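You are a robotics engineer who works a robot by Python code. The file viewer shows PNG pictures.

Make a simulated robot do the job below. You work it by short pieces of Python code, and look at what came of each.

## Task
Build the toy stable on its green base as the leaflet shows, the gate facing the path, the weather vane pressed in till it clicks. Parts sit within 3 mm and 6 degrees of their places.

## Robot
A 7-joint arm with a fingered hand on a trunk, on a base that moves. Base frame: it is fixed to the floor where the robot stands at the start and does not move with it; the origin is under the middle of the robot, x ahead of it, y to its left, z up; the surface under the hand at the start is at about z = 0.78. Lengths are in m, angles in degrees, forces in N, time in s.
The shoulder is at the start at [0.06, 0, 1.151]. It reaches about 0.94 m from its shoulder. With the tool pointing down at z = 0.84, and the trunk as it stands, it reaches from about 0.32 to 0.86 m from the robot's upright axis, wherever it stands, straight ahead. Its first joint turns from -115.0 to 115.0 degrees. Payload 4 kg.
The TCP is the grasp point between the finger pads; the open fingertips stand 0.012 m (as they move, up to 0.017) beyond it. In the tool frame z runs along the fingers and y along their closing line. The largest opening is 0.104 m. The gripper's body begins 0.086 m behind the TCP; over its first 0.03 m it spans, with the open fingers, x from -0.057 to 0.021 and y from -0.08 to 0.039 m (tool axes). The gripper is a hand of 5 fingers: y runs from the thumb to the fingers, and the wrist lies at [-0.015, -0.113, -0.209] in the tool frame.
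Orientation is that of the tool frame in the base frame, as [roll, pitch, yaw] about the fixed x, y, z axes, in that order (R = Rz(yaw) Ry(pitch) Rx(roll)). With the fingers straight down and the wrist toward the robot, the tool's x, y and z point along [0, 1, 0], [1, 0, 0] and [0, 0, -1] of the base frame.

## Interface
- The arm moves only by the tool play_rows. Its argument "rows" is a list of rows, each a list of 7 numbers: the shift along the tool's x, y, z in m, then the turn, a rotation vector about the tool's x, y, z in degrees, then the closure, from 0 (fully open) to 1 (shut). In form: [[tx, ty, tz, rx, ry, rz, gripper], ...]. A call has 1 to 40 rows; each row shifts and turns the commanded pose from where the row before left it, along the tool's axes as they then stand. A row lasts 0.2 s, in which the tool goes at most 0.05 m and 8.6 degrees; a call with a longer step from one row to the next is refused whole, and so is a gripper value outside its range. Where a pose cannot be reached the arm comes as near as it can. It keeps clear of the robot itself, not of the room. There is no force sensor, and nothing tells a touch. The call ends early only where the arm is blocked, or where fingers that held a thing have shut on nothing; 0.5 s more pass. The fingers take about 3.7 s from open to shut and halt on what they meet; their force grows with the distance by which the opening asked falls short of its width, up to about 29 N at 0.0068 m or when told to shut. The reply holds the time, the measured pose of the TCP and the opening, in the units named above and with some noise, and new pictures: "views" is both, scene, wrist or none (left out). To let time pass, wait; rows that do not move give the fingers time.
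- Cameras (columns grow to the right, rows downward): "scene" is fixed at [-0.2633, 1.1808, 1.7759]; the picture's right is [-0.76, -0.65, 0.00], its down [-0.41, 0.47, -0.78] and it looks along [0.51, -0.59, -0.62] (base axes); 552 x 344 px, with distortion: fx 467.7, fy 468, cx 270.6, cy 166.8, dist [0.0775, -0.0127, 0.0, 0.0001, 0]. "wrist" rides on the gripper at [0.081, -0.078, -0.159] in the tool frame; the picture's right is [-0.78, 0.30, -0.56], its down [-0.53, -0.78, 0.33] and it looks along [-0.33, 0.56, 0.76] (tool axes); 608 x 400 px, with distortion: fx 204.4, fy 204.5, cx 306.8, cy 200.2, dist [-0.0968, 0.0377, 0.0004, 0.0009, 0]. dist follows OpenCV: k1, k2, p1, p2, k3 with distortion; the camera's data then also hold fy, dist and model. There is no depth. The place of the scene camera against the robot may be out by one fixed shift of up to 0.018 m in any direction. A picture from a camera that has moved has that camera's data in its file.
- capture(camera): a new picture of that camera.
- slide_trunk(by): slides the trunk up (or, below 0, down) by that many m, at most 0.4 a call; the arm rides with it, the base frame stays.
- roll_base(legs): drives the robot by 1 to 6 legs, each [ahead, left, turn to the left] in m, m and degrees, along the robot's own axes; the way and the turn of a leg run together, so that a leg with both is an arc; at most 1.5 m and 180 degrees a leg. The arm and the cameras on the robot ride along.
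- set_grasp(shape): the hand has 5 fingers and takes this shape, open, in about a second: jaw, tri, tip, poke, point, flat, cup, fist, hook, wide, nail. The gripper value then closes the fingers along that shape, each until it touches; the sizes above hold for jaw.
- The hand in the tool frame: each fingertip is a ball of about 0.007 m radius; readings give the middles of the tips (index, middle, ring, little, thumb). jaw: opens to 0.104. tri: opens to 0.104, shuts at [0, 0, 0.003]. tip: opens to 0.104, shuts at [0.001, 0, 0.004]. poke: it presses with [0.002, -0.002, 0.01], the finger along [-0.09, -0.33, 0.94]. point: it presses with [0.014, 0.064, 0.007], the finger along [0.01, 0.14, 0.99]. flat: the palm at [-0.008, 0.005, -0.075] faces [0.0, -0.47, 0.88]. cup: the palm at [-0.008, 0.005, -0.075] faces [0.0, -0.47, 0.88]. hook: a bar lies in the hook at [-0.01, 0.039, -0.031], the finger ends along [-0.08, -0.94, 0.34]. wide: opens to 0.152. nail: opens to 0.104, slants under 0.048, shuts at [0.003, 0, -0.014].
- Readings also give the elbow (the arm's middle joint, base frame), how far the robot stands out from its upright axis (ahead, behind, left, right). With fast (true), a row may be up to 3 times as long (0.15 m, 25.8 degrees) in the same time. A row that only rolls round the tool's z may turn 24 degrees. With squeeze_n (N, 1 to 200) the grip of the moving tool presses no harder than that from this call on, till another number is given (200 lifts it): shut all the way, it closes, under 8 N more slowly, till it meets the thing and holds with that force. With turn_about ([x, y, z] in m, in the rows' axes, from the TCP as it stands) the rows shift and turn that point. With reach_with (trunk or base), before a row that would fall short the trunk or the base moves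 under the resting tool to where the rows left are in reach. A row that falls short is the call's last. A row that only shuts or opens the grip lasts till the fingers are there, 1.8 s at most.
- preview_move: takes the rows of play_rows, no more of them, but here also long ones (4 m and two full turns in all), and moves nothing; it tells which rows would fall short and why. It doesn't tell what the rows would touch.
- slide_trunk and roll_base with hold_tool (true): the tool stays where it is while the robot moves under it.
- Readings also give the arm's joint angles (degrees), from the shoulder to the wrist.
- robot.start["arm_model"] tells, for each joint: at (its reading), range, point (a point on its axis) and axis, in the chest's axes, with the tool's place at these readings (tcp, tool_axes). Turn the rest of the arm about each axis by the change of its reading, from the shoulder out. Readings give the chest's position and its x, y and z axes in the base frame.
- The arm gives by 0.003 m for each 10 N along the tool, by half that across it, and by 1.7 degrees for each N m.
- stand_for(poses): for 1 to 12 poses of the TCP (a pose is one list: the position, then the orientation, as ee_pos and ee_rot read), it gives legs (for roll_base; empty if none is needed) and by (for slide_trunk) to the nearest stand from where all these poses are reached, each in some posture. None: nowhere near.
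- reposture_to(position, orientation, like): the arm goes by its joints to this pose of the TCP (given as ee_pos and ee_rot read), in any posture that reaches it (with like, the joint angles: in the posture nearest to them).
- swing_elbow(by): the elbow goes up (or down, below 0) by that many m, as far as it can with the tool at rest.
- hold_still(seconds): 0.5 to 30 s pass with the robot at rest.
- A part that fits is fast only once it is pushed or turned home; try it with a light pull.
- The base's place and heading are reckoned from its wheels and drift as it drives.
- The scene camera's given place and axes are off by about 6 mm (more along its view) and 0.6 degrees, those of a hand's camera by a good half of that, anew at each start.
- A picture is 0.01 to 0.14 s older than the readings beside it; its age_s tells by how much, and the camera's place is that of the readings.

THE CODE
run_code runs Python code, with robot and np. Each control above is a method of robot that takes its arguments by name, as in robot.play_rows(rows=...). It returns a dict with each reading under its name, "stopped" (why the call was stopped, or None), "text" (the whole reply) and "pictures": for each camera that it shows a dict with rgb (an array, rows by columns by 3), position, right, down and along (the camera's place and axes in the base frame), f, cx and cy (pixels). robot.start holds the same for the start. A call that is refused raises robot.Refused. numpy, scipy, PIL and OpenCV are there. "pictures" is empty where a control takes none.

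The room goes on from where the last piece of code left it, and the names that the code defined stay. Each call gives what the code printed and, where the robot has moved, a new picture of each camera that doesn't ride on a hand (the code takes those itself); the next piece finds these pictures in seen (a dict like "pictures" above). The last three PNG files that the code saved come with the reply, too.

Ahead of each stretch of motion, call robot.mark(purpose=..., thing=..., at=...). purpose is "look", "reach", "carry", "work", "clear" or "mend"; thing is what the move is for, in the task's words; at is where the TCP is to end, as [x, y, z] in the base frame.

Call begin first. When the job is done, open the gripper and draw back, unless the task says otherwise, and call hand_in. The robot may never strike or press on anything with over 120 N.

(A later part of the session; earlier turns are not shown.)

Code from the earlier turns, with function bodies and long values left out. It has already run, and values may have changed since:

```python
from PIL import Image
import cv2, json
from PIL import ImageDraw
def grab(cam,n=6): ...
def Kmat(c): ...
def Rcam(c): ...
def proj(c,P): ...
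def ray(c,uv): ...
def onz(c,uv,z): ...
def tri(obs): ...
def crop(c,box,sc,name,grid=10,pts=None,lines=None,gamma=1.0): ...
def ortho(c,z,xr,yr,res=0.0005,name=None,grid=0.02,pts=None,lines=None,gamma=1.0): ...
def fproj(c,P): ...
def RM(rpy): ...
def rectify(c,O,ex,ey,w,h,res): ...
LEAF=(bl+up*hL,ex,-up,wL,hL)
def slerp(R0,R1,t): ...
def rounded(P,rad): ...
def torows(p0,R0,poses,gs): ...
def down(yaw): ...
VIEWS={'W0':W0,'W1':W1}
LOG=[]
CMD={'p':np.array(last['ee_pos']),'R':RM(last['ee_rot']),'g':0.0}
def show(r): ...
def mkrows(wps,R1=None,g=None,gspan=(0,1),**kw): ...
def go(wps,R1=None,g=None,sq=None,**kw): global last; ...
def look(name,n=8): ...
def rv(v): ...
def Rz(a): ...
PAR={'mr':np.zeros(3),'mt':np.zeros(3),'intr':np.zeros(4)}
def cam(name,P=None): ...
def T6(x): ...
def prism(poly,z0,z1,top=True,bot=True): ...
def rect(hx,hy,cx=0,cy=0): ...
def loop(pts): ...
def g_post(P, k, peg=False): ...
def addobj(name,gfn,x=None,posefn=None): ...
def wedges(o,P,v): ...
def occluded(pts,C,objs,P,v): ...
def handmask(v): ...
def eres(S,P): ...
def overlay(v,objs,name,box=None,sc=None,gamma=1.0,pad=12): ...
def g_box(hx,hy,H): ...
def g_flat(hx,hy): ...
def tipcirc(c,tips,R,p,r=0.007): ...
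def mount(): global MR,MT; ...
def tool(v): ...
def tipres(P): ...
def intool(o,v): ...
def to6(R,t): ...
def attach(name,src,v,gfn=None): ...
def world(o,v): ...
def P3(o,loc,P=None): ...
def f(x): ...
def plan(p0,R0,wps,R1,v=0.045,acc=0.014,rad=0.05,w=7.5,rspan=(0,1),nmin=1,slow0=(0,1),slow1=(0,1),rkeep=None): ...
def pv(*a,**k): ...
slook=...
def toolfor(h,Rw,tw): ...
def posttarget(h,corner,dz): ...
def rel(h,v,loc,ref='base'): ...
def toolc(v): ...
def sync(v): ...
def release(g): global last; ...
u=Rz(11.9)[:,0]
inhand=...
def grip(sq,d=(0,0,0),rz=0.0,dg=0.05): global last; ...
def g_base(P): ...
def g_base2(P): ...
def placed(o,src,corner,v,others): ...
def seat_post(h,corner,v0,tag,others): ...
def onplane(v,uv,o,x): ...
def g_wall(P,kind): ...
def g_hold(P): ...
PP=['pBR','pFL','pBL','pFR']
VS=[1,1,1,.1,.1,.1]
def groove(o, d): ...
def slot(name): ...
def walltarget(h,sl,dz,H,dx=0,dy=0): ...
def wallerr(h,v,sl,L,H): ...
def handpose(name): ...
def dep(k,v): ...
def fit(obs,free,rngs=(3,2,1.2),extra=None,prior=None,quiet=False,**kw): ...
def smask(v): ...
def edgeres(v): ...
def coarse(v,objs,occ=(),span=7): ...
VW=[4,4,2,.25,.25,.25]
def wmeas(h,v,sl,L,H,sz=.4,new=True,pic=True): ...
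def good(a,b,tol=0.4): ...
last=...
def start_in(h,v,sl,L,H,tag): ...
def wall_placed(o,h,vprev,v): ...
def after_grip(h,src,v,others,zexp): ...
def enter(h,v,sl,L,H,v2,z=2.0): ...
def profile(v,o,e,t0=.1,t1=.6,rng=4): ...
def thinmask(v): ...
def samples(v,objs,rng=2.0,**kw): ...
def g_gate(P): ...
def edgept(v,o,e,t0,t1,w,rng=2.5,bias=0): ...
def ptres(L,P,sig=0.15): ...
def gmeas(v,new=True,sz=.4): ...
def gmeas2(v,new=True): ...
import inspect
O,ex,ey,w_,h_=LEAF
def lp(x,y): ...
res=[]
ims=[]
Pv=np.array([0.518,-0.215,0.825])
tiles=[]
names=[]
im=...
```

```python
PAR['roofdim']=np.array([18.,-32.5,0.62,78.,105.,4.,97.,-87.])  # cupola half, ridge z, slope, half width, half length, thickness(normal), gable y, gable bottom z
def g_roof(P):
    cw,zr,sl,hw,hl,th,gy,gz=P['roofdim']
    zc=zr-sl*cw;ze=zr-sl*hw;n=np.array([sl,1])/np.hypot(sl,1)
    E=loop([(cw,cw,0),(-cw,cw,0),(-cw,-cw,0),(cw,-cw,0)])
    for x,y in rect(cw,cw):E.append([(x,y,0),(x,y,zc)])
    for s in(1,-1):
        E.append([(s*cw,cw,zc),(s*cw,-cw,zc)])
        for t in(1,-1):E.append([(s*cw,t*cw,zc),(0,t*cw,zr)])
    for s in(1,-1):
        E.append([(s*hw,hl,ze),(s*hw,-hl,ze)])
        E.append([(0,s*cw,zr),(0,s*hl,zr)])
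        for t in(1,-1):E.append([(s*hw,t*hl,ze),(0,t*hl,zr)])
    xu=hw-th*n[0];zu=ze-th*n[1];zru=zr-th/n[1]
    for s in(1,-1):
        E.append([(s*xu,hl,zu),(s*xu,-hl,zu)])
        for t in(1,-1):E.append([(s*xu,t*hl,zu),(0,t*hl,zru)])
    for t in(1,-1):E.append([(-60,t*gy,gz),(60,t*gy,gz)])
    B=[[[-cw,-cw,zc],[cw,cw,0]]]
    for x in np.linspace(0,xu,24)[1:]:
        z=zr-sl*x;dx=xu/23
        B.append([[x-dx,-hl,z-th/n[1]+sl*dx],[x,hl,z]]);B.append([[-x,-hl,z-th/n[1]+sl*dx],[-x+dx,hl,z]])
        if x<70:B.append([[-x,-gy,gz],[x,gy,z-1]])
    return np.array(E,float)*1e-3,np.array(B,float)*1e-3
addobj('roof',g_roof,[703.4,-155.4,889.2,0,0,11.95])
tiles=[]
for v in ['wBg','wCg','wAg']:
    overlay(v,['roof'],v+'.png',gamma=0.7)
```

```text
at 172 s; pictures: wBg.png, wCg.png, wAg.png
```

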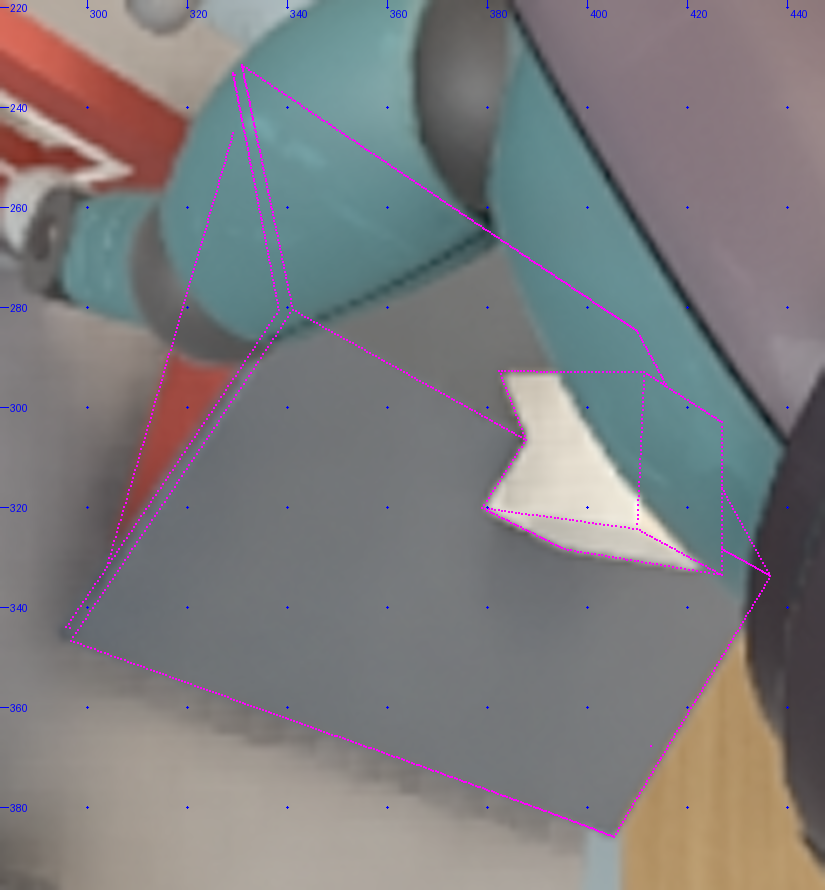

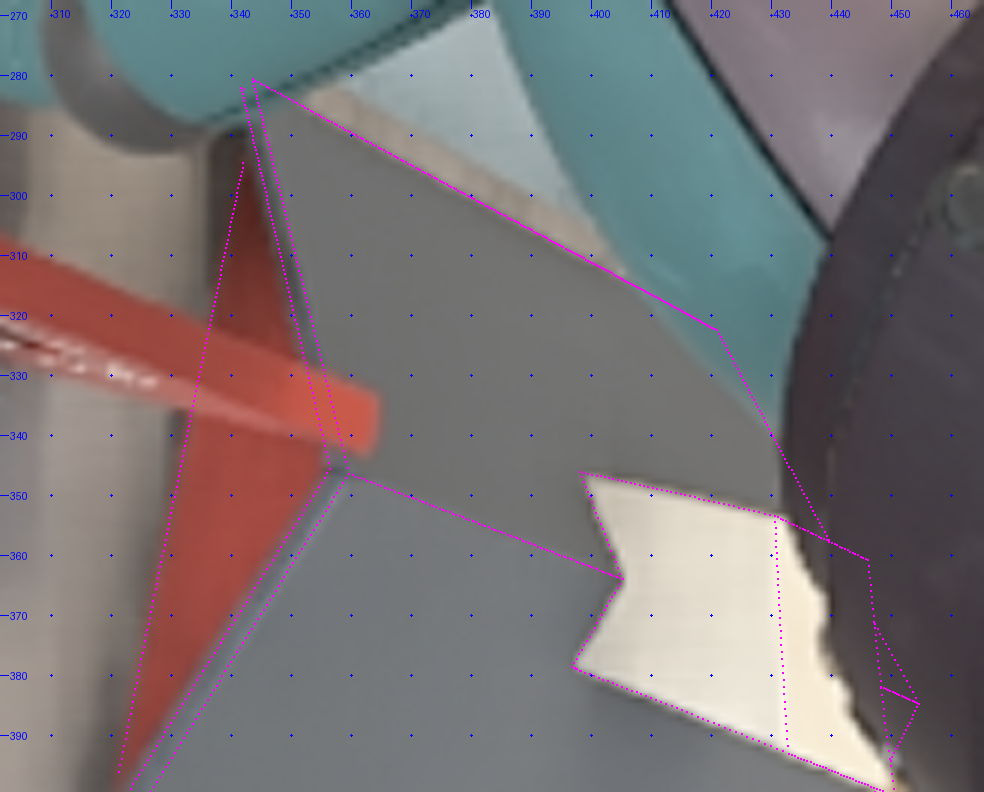

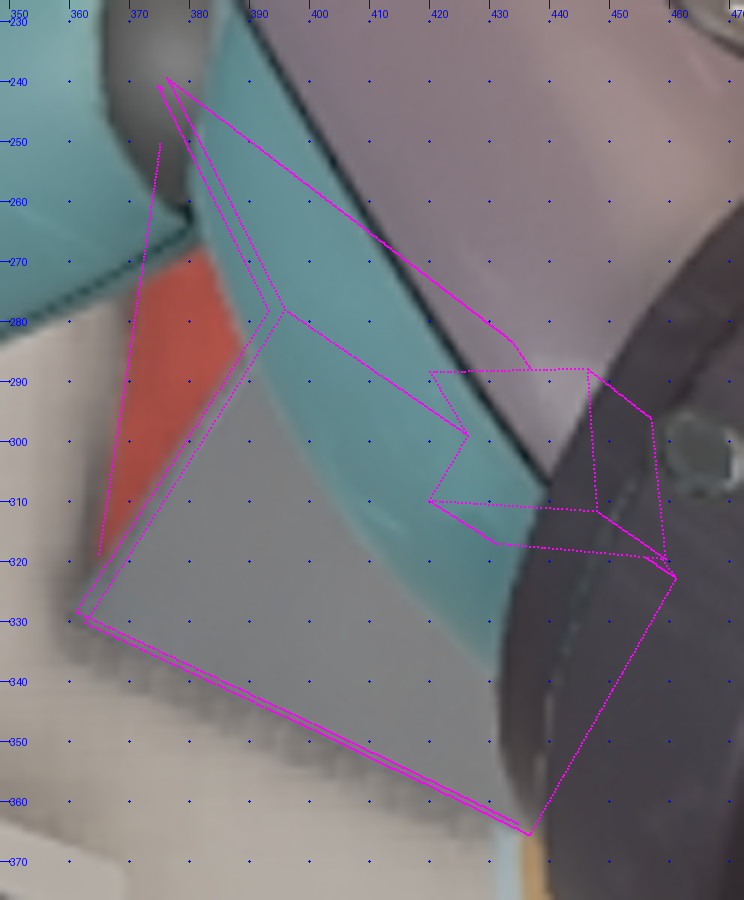

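```python
obs={'wBg':(['roof'],['twB','twA']),'wCg':(['roof'],['twB','twA','twC']),'wAg':(['roof'],['twA'])}
fit(obs,{'roof':[3,3,3,0,0,1],'roofdim':[0.5,3,0.05,3,3,1.5,4,4]},rngs=(2,1.5,1.2))
Rt=Rz(11.95)
print(Rt.T@PAR['roof'][:3])
overlay('gg',['roof'],'a.png',gamma=0.7)
overlay('Sr8',['roof'],'b.png',gamma=0.7,pad=40)
sync('r8')
pc=P3('roof',[0,0,0])
p0=CMD['p'].copy()
ph=pc+u*0.002+np.array([0,0,0.035])
wps=[p0+[0,0,0.135],np.array([0.60,0.30,1.0]),ph+[0,0,0.05],ph]
print(p0,ph,u)
print(pv(wps,down(102),0.36))
print(last['elbow'] if 'elbow' in last else last.keys())
print(LEAF)
```

```text
wBg n193 mad0.11 | wCg n301 mad0.11 | wAg n61 mad0.10
  roof [ 703.48 -155.7   887.91    0.      0.     12.  ] sd [0.2  0.54 0.36 0.08]
  roofdim [ 17.84 -30.87   0.64  78.58 106.37   4.01  97.05 -86.17] sd [0.09 0.28 0.   0.23 0.25 0.2  1.17 1.2 ]
[ 655.9909 -297.9857  887.9138]
[0.3754 0.6895 0.8497] [ 0.7054 -0.1553  0.9229] [0.9785 0.2062 0.    ]
27 rows: would fall short: row 22, 23, 24, 25, 26 (row 22: joint 7 at its end (1 is at the shoulder); short by 0.038 m and 1.0 degrees; another posture of the arm reaches the last pose; with reach_with the robot looks for a place from which the rows are in reach)

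False
[0.1761, 0.4716, 1.328]
(array([0.8221, 0.5618, 1.0495]), array([ 0.2045, -0.9789,  0.    ]), array([-0.4655, -0.0972, -0.8797]), np.float64(0.4218259827369596), np.float64(0.2986738200455073))
at 172 s; pictures: scene, a.png, b.png
```

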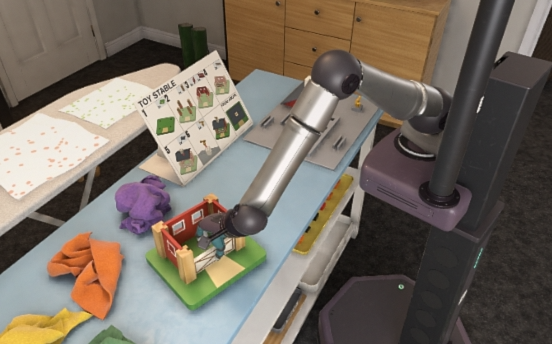

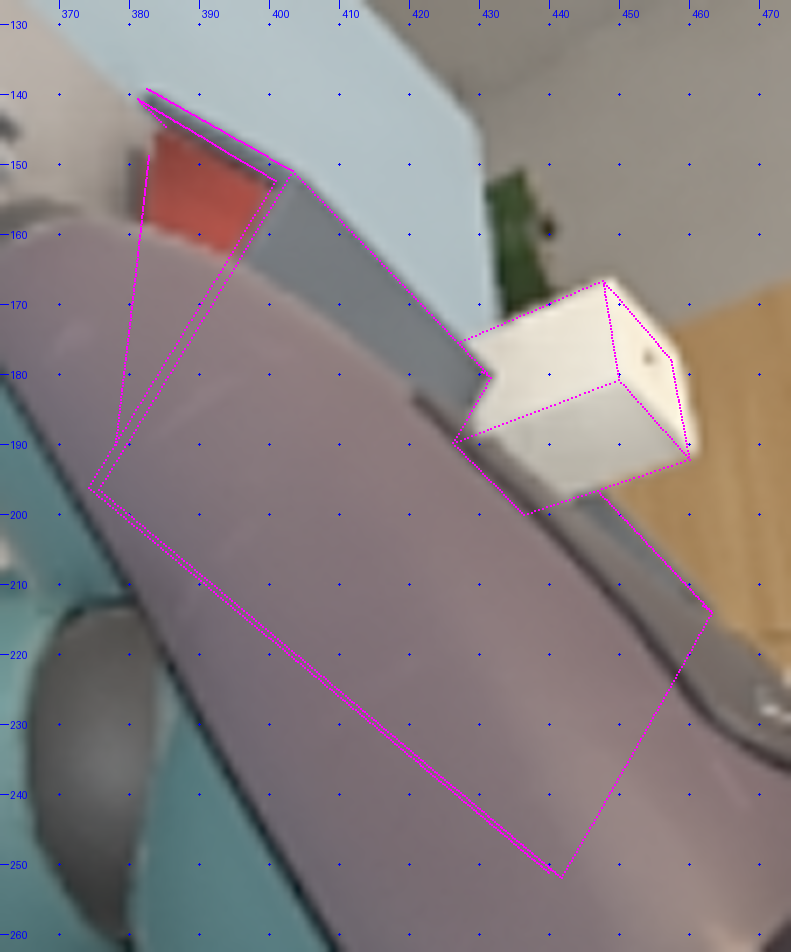

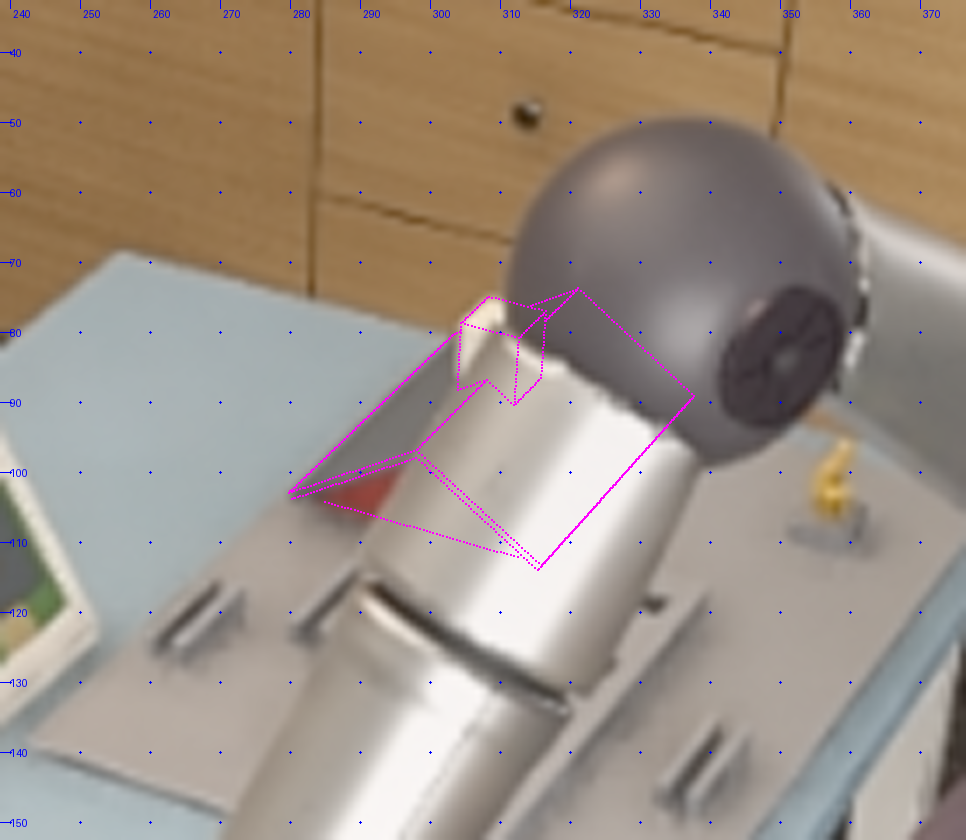

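```python
am=robot.start['arm_model'];print(am)
print({k:v for k,v in last.items() if k not in('pictures','text')})
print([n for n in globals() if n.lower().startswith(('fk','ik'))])
for cmd,r in LOG[::4]:
    print(np.round(r['ee_pos'],3),np.round(r['ee_rot'][2]),np.round(r[[k for k in r if 'joint' in k][0]]),np.round(r['elbow'],2))
```

```text
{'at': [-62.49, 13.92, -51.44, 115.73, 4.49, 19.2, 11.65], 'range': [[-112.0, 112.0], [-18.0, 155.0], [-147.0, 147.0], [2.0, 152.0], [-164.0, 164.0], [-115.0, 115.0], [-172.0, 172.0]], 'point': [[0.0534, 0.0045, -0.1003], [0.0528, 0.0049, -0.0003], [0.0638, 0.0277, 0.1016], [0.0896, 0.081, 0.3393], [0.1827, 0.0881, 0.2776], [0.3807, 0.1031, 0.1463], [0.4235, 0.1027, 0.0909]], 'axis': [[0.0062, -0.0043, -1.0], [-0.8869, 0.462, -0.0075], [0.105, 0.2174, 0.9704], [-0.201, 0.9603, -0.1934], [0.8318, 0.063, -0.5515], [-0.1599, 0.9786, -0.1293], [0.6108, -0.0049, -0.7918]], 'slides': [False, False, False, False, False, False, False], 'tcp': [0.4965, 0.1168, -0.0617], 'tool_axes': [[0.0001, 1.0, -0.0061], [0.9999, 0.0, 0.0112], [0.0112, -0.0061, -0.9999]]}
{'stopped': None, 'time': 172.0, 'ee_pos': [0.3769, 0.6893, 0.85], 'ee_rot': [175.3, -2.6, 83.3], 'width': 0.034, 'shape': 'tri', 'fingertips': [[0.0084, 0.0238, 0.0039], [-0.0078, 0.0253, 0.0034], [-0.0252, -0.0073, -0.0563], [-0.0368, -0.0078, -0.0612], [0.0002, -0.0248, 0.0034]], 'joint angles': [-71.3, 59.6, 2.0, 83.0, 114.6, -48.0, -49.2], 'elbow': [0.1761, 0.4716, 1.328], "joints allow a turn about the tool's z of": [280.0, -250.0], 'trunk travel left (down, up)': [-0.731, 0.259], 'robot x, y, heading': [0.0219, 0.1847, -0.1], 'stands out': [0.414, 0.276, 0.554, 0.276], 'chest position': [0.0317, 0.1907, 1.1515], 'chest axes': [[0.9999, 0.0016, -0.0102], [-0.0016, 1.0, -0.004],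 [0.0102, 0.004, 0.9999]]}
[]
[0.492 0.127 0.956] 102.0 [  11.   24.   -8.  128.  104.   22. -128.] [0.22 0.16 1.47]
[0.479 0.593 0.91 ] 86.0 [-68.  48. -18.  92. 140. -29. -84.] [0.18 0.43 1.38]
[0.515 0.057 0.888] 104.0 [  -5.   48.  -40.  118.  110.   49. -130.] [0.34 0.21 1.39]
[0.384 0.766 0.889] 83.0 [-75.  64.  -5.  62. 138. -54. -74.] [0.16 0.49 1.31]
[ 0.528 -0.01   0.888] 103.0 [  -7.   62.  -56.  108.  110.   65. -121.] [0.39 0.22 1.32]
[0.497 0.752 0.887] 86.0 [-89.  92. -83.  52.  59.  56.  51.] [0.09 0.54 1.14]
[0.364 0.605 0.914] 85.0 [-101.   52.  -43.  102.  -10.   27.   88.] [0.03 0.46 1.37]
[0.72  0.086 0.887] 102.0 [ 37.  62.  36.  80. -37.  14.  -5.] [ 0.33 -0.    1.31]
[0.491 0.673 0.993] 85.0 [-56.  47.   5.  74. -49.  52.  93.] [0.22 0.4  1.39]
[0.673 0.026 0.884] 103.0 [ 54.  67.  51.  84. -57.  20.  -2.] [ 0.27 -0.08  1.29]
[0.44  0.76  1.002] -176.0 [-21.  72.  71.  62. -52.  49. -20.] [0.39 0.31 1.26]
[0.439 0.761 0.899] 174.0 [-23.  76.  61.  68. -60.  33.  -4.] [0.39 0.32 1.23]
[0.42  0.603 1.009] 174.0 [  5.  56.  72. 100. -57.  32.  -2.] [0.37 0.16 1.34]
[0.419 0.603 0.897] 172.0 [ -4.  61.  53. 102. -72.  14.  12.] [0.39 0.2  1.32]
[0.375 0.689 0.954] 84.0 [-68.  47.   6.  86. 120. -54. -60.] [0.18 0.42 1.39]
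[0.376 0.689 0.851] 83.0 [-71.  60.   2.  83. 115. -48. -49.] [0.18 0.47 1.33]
at 172 s; pictures: none, as the robot has not moved
```

```python
from scipy.spatial.transform import Rotation as Rot_
from scipy.optimize import least_squares
AMp=np.array(am['point']);AMa=np.array(am['axis']);AMat=np.array(am['at']);AMr=np.array(am['range'])
def fk(q,chest=None):
    Rm=np.eye(3);t=np.zeros(3);pts=[]
    for i in range(7):
        pts.append(Rm@AMp[i]+t)
        Ri=Rot_.from_rotvec(AMa[i]/np.linalg.norm(AMa[i])*np.radians(q[i]-AMat[i])).as_matrix()
        t=Rm@(AMp[i]-Ri@AMp[i])+t;Rm=Rm@Ri
    Rc=np.array(last['chest axes']).T;pc_=np.array(last['chest position']) if chest is None else chest
    return Rc@(Rm@np.array(am['tcp'])+t)+pc_,Rc@Rm@np.array(am['tool_axes']).T,(np.array(pts)@Rc.T+pc_)
pp,RR,pts=fk(last['joint angles']);print(pp,Rot_.from_matrix(RR).as_euler('xyz',degrees=True),pts[3])
def iks(p,R,n=60,chest=None):
    out=[];rs=np.random.RandomState(0)
    for i in range(n):
        q0=rs.uniform(AMr[:,0],AMr[:,1])
        def f(q):
            a,b,_=fk(q,chest);return np.r_[(a-p)*1000,Rot_.from_matrix(b@R.T).as_rotvec()*200]
        s=least_squares(f,q0,bounds=(AMr[:,0],AMr[:,1]),max_nfev=60)
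        if s.cost<0.5:
            e=fk(s.x,chest)[2][3]
            if e[2]>1.15:out.append(np.r_[s.x.round(),e.round(2)])
    return np.array(sorted(out,key=lambda x:(x[5]>0,x[2])))
np.set_printoptions(suppress=True,linewidth=160)
for yaw in(102,12):
    print(yaw);print(iks(pc+[0,0,-0.02],down(yaw),30))
    print(pv(wps+[pc+[0,0,-0.022]],down(yaw),0.36))
```

```text
[0.3699 0.6932 0.8477] [174.9253  -2.2571  83.19  ] [0.1815 0.4832 1.325 ]
102
[[  24.     78.    -36.     45.    -99.    -55.     95.      0.4     0.06    1.22]
 [  28.     76.    -26.     45.   -109.    -51.     97.      0.39    0.04    1.23]
 [  53.     81.     45.     45.    163.    -40.    128.      0.29   -0.08    1.21]
 [  17.     87.    -65.     45.    109.     66.    -84.      0.42    0.09    1.17]
 [  24.     79.    -38.     45.     83.     56.    -85.      0.4     0.06    1.22]
 [  43.     75.     15.     45.     23.     40.    -69.      0.33   -0.03    1.24]
 [  45.     76.     21.     45.     15.     39.    -66.      0.32   -0.04    1.24]
 [  50.     78.     35.     45.     -4.     39.    -57.      0.3    -0.07    1.22]
 [  52.     79.     40.     45.    -11.     39.    -55.      0.3    -0.07    1.22]
 [  55.     83.     54.     45.    -30.     41.    -47.      0.28   -0.09    1.19]
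 [  55.     84.     54.     44.    -30.     42.    -47.      0.28   -0.09    1.19]
 [  58.     89.     69.     45.    -50.     45.    -40.      0.27   -0.1     1.16]]
29 rows: would fall short: row 22, 23, 24, 25, 26 (row 22: joint 7 at its end (1 is at the shoulder); short by 0.011 m and 0.0 degrees; another posture of the arm reaches the last pose; with reach_with the robot looks for a place from which the rows are in reach)

False
12
[[   2.     83.    -58.     50.   -146.    -42.   -130.      0.43    0.19    1.19]
 [   4.     80.    -50.     50.   -157.    -41.   -126.      0.43    0.17    1.21]
 [   5.     79.    -46.     50.   -162.    -40.   -123.      0.43    0.17    1.22]
 [  27.     72.     11.     50.    124.    -48.    -92.      0.38    0.04    1.26]
 [  35.     75.     29.     50.    105.    -55.    -88.      0.36    0.      1.24]
 [  -1.     88.    -70.     50.     51.     46.     44.      0.43    0.2     1.16]
 [   2.     82.    -56.     50.     32.     42.     50.      0.43    0.18    1.2 ]
 [   4.     80.    -49.     50.     21.     40.     55.      0.43    0.17    1.21]
 [  11.     74.    -28.     50.     -7.     39.     68.      0.42    0.13    1.24]
 [  13.     73.    -23.     50.    -15.     40.     72.      0.41    0.12    1.25]
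 [  15.     73.    -19.     50.    -21.     40.     74.      0.41    0.11    1.25]
 [  19.     72.     -9.     50.    -33.     42.     80.      0.4     0.09    1.26]
 [  25.     72.      6.     50.    -51.     46.     86.      0.39    0.05    1.26]]
29 rows: every row is in reach

True
at 172 s; pictures: scene
```

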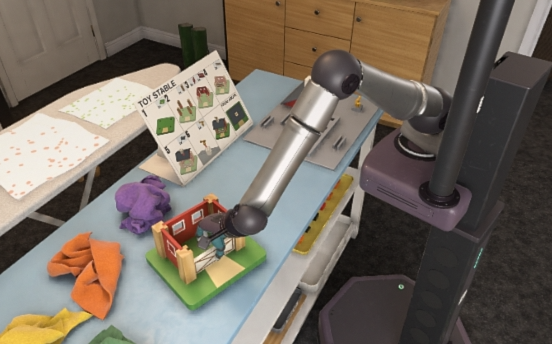

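```python
import types
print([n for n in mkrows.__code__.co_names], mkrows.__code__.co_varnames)
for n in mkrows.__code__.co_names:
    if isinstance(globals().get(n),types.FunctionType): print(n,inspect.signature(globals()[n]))
for mid in([0.50,0.15,1.0],[0.52,0.2,0.99],[0.56,0.2,0.99],[0.46,0.2,0.99]):
    wps=[p0+[0,0,0.135],np.array(mid),ph+[0,0,0.04],ph]
    print(mid,pv(wps+[pc+[0,0,-0.022]],down(102),0.36,rkeep=(0.1,0.3)))
pvn=np.array([0.518,-0.215,0.835]);ptop=P3('base',[0,0,100+86+35])
print('vane -78');print(iks(pvn,down(-78),20))
print('vane 102');print(iks(pvn,down(102),10))
print('top 263');print(iks(ptop,down(263.25),20))
print('top 83');print(iks(ptop,down(83.25),10))
```

```text
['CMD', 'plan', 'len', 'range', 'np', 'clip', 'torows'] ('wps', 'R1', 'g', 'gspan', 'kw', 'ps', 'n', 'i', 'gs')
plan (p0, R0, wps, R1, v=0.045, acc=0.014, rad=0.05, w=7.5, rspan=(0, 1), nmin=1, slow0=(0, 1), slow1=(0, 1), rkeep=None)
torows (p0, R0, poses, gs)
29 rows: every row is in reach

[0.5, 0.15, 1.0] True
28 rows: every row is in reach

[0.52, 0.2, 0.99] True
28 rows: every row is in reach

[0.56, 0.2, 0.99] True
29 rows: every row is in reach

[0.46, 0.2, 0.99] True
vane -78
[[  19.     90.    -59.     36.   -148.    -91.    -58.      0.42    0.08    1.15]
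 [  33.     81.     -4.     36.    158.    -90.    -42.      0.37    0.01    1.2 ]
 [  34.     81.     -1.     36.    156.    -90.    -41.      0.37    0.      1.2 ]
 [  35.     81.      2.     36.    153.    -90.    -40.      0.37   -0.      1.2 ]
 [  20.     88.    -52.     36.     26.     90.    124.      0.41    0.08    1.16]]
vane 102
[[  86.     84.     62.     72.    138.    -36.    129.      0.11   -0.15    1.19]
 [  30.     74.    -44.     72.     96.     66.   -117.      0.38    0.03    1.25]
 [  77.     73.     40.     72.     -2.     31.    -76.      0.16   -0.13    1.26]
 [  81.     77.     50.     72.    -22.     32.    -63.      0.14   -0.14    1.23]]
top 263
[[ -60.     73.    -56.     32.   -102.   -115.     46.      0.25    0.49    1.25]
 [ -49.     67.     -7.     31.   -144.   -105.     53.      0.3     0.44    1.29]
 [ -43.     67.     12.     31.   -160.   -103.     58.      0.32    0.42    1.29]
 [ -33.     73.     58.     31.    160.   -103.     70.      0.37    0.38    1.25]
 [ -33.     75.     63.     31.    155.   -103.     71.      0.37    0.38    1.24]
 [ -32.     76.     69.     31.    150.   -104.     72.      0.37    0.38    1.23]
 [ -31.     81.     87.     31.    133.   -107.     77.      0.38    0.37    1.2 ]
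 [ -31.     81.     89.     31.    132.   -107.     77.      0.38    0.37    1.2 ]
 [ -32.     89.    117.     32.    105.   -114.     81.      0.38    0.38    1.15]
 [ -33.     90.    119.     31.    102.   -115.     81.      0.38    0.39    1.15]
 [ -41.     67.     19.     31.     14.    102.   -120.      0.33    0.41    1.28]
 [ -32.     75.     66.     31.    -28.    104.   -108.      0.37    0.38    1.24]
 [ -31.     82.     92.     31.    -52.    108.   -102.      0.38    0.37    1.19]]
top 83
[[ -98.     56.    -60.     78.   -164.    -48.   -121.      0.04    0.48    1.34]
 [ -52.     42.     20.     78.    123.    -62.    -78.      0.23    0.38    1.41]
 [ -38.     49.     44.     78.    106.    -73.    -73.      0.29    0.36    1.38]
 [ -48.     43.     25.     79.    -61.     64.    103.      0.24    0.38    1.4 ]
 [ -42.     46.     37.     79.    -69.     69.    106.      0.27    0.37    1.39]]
at 172 s; pictures: scene
```

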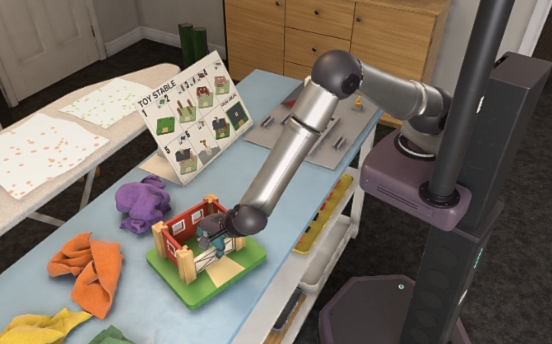

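```python
sync('r8');p0=CMD['p'].copy()
pg=pc+u*0.002+np.array([0,0,-0.019])
wps=[p0+[0,0,0.15],np.array([0.53,0.2,1.0]),pg+[0,0,0.11],pg]
kw=dict(rkeep=(0.11,0.3),gspan=(0.3,0.75),rad=0.04,slow0=(0.03,0.018),slow1=(0.04,0.018))
rows,ps,g_=mkrows(wps,down(102),0.36,**kw)
for (p_,R_),r_ in zip(ps,rows):print(p_.round(3),Rot_.from_matrix(R_).as_euler('xyz',degrees=True).round(1),round(r_[6],2))
ok=pv(wps,down(102),0.36,**kw)
zs=[p_ for p_,R_ in ps if np.hypot(*(p_-p0)[:2])>0.003][0][2]
print('first sideways at z',zs)
if ok and zs>0.955:
    robot.mark(purpose='reach',thing='roof',at=pg.tolist())
    go(wps,down(102),0.36,**kw)
    look('fg');slook('Sfg','fg')
    overlay('fg',['roof'],'a.png',gamma=0.7)
    crop(cam('fg'),(0,0,608,400),2,'b.png',grid=50)
```

```text
[0.375 0.69  0.856] [175.3  -2.5  83.1] 0.68
[0.375 0.69  0.873] [175.3  -2.5  83.1] 0.68
[0.375 0.69  0.894] [175.3  -2.5  83.1] 0.68
[0.375 0.69  0.927] [175.3  -2.5  83.1] 0.68
[0.376 0.689 0.97 ] [175.3  -2.5  83.2] 0.68
[0.384 0.662 0.999] [175.5  -2.4  83.9] 0.68
[0.397 0.62  1.   ] [175.7  -2.3  84.8] 0.68
[0.41  0.578 1.   ] [175.9  -2.1  85.8] 0.68
[0.424 0.537 1.   ] [176.2  -1.9  87. ] 0.68
[0.437 0.495 1.   ] [176.5  -1.7  88.2] 0.66
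[0.45  0.453 1.   ] [176.8  -1.5  89.6] 0.64
[0.463 0.412 1.   ] [177.2  -1.3  90.9] 0.62
[0.476 0.37  1.   ] [177.5  -1.1  92.3] 0.6
[0.489 0.329 1.   ] [177.9  -0.9  93.7] 0.57
[0.503 0.287 1.   ] [178.2  -0.7  95.1] 0.55
[0.516 0.245 1.   ] [178.6  -0.6  96.5] 0.53
[0.53  0.204 1.   ] [178.9  -0.4  97.8] 0.5
[0.548 0.164 0.998] [179.2  -0.3  98.9] 0.48
[0.567 0.125 0.996] [179.5  -0.2 100. ] 0.46
[0.586 0.086 0.993] [179.7  -0.1 100.9] 0.43
[0.606 0.047 0.991] [179.9  -0.  101.7] 0.41
[0.625 0.008 0.989] [180.   0. 102.] 0.39
[ 0.644 -0.031  0.986] [180.   0. 102.] 0.37
[ 0.663 -0.07   0.984] [180.   0. 102.] 0.36
[ 0.683 -0.109  0.982] [180.   0. 102.] 0.36
[ 0.701 -0.146  0.97 ] [180.   0. 102.] 0.36
[ 0.705 -0.155  0.934] [180.   0. 102.] 0.36
[ 0.705 -0.155  0.91 ] [180.   0. 102.] 0.36
[ 0.705 -0.155  0.892] [180.   0. 102.] 0.36
[ 0.705 -0.155  0.876] [180.   0. 102.] 0.36
[ 0.705 -0.155  0.869] [180.   0. 102.] 0.36
31 rows: every row is in reach

first sideways at z 0.9989221755744719
t 178.8 pos [0.7088, -0.1559, 0.8674] rot [-179.7, -0.2, 102.4] w 0.0651 stop None err mm [ 3.4 -0.6 -1.5] rot err [0.13 0.34 0.4 ]
  q [44.4, 73.6, 19.0, 47.5, 18.8, 38.5, -67.4] elbow [0.3202, -0.0497, 1.2499] chest [0.0341, 0.1869, 1.1518]
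at 179 s; pictures: scene, a.png, b.png
```

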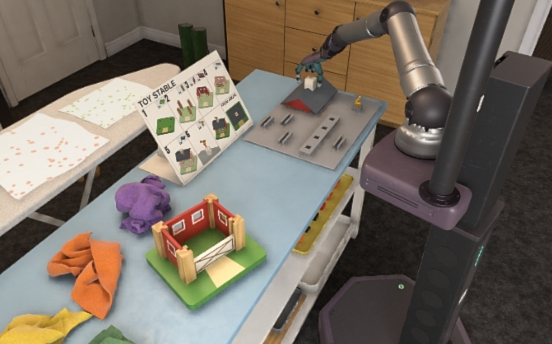

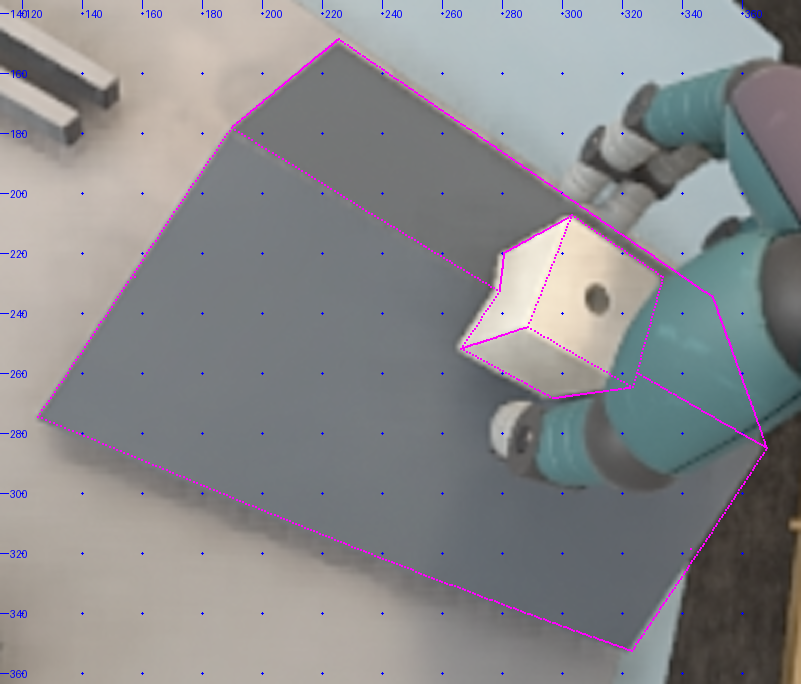

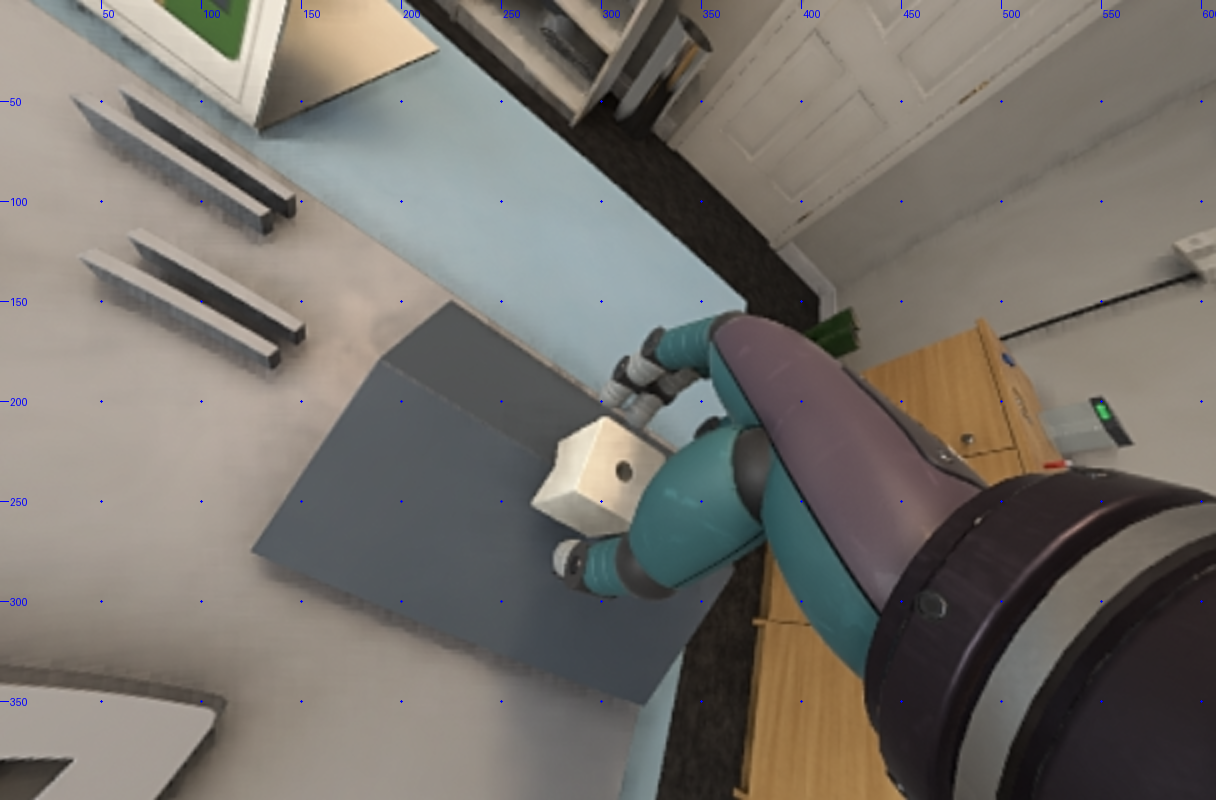

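```python
print(VS,VW)
obs={'wBg':(['roof'],['twB','twA']),'wCg':(['roof'],['twB','twA','twC']),'wAg':(['roof'],['twA']),'gg':(['roof'],[]),'fg':(['roof','tray','HtwB','HtwC'],[])}
fit(obs,{'roof':[3,3,3,0,0,1],'roofdim':[0.5,3,0.05,3,3,1.5,4,4],'v_fg':VW},rngs=(2.5,1.5,1.2))
edgeres('fg')
print(inhand('roof','fg'))
overlay('fg',['roof','HtwB','HtwC'],'a.png',gamma=0.7)
overlay('Sfg',['roof'],'b.png',box=(270,60,380,130),gamma=0.8)
crop(cam('fg'),(255,195,345,285),10,'c.png')
```

```text
[1, 1, 1, 0.1, 0.1, 0.1] [4, 4, 2, 0.25, 0.25, 0.25]
wBg n194 mad0.19 | wCg n283 mad0.15 | wAg n68 mad0.10 | gg n102 mad0.22 | fg n831 mad0.25
  roof [ 703.26 -154.93  889.84    0.      0.     11.98] sd [0.11 0.2  0.2  0.05]
  roofdim [ 17.94 -32.03   0.64  78.38 105.52   4.63  96.58 -87.71] sd [0.06 0.23 0.   0.15 0.17 0.18 1.06 1.15]
  v_fg [ 1.35  0.65  0.84 -0.14  0.1   0.01] sd [0.31 0.32 0.22 0.05 0.08 0.04]
fg roof [(0, 23, -0.16), (1, 17, 0.06), (3, 8, -0.03), (4, 14, -0.11), (5, 11, -0.31), (9, 6, -0.57), (11, 17, 0.03), (12, 12, 0.83), (14, 54, -0.01), (15, 45, -1.05), (16, 28, 0.14), (17, 1, 0.41), (18, 55, -0.07), (19, 1, -0.47), (20, 75, -0.02), (21, 51, -0.01)]
fg tray [(2, 10, 0.53), (3, 63, -0.14)]
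fg HtwB [(0, 9, -0.35), (3, 68, -0.86), (4, 16, 0.94), (5, 1, 1.05), (6, 5, -0.17), (7, 6, -1.01), (9, 37, 0.95)]
fg HtwC [(0, 6, -0.25), (3, 72, 0.24), (4, 38, -0.85), (5, 7, -0.54), (6, 3, -0.42), (7, 6, -0.06), (8, 2, 0.67), (9, 64, -0.05)]
[-5.89  1.03 21.54  0.   -0.53 -0.42]
at 179 s; pictures: a.png, b.png, c.png
```

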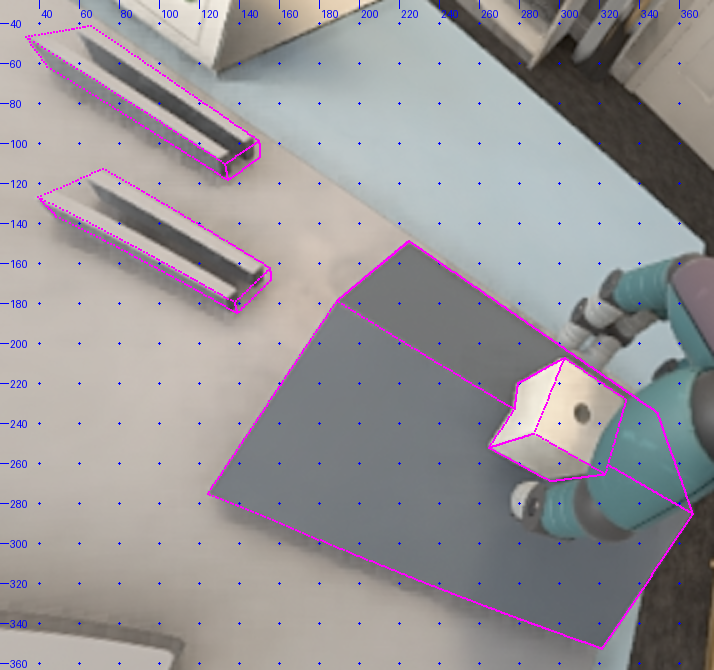

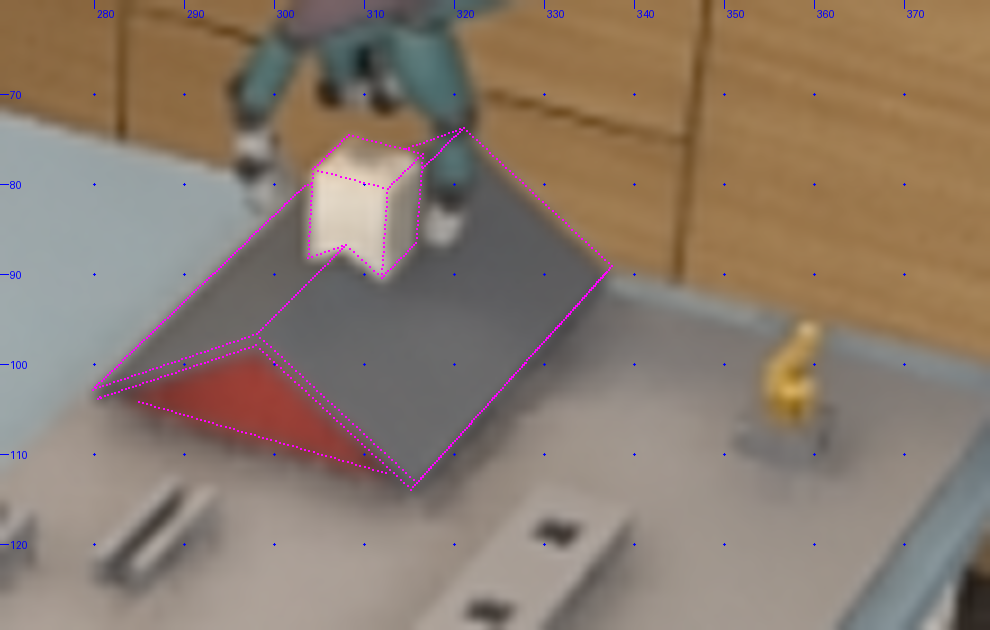

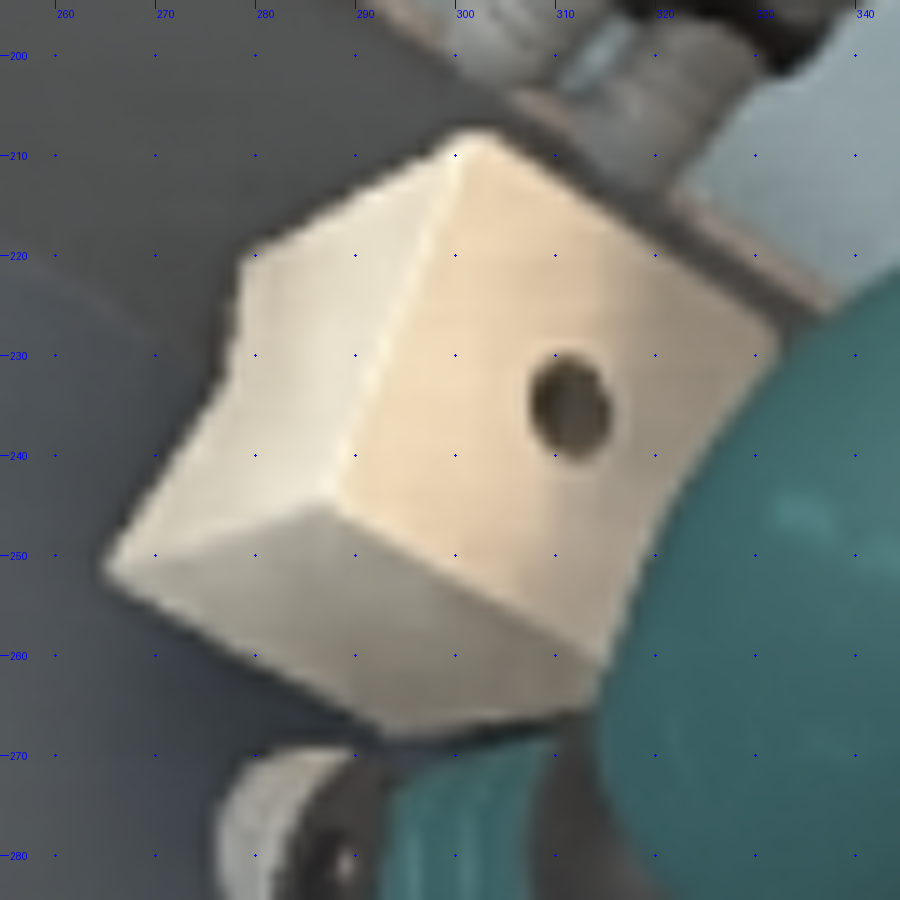

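```python
fit({'wBg':(['roof'],['twB','twA']),'wCg':(['roof'],['twB','twA','twC']),'gg':(['roof'],[]),'fg':(['roof'],[])},{'roof':[3,3,3,0,0,1],'roofdim':[0.5,3,0.05,3,3,1.5,4,4],'v_fg':VW},rngs=(1.5,1.2))
ih=inhand('roof','fg');print(ih)
sync('fg');r=grip(14,(ih[1]*1e-3,(ih[0]+2.3)*1e-3,0),rz=0.4)
look('fc');attach('hR','roof','fc')
fit({'fc':(['hR'],[])},{'hR':[3,3,3,2,2,3]},rngs=(4,2.5,1.5,1))
print(world('hR','fc'))
overlay('fc',['hR'],'a.png',gamma=0.7)
```

```text
wBg n194 mad0.18 | wCg n282 mad0.12 | gg n101 mad0.27 | fg n410 mad0.12
  roof [ 703.31 -155.25  889.98    0.      0.     11.99] sd [0.12 0.23 0.22 0.07]
  roofdim [ 17.92 -32.45   0.64  78.67 105.94   4.38  96.45 -88.4 ] sd [0.06 0.25 0.   0.16 0.18 0.19 1.43 1.67]
  v_fg [ 1.3  -0.35  1.9   0.08  0.21  0.05] sd [0.35 0.36 0.33 0.07 0.09 0.09]
[-5.58  1.04 21.01 -0.24 -0.58 -0.47]
t 181.2 pos [0.7058, -0.1545, 0.8667] rot [-179.6, -0.3, 101.8] w 0.0317 stop None err mm [ 0.5  0.2 -2.2] rot err [ 0.11 -0.17 -0.26]
  q [44.8, 72.9, 19.1, 49.1, 19.0, 37.5, -67.4] elbow [0.3171, -0.0472, 1.2549] chest [0.0339, 0.1869, 1.1518]
  tips [[0.0087, 0.0207, 0.0038], [-0.0096, 0.0217, 0.0036], [0.0001, -0.0242, 0.0034]]
fc n343 mad0.11
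  hR [-1.91 -0.04 20.9  -0.2  -0.63 -0.  ] sd [0.11 0.11 0.13 0.08 0.08 0.07]
[ 702.8813 -154.2151  888.0212   -0.0467   -0.2376   11.7992]
at 181 s; pictures: scene, a.png
```

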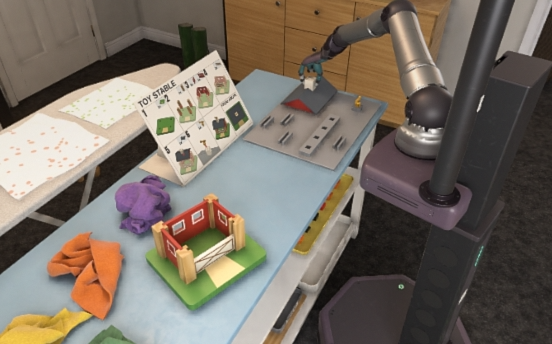

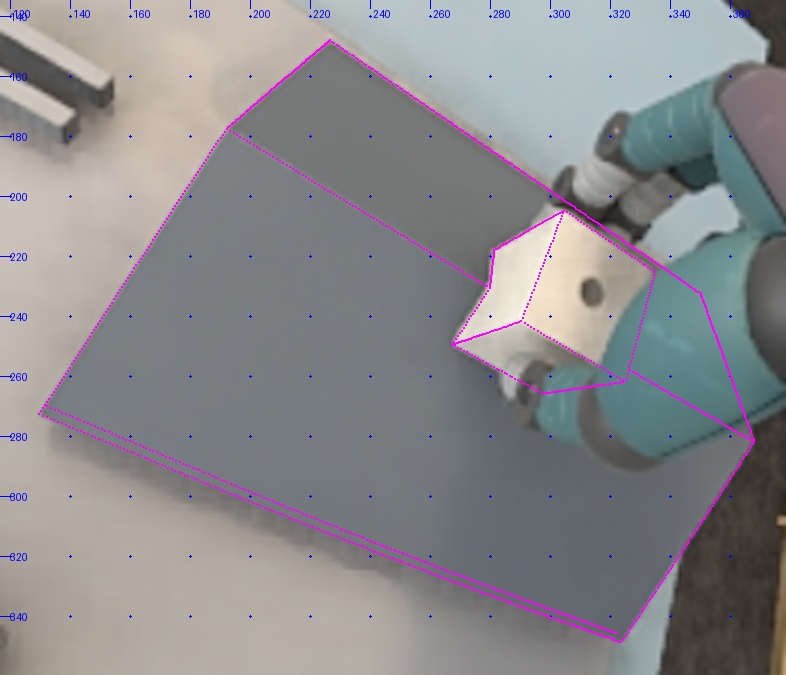

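```python
PAR['v_fc']=PAR['v_fg'].copy();sync('fc');p0=CMD['p'].copy()
Rb,tb=T6(PAR['base'])
Rh,ph=toolfor('hR',Rb,P3('base',[0,0,100+98+20]))
print(ph,Rot_.from_matrix(Rh).as_euler('xyz',degrees=True))
wps=[p0+[0,0,0.11],np.array([0.56,0.2,1.045]),ph+[0,0,0.05],ph]
kw=dict(rkeep=(0.06,0.05),rad=0.04,slow0=(0.02,0.012),slow1=(0.03,0.018),v=0.04,acc=0.010)
if pv(wps,Rh,1.0,**kw):
    robot.mark(purpose='carry',thing='roof',at=(ph-[0,0,0.03]).tolist())
    go(wps,Rh,1.0,sq=200,**kw)
    look('f1');slook('Sf1','f1')
    overlay('f1',['hR','base'],'a.png',gamma=0.7)
    overlay('Sf1',['hR','base']+PP,'b.png',gamma=0.8)
```

```text
[0.43   0.6805 1.0051] [-179.3651   -0.2013   83.2506]
31 rows: every row is in reach

t 187.9 pos [0.4298, 0.6811, 1.0018] rot [-179.8, -0.1, 83.2] w 0.0263 stop None err mm [-0.2  0.6 -3.3] rot err [-0.15 -0.42 -0.05]
  q [-90.2, 50.9, -41.2, 78.7, -6.1, 45.3, 75.8] elbow [0.081, 0.4566, 1.3728] chest [0.0323, 0.1902, 1.1523]
at 188 s; pictures: scene, a.png, b.png
```

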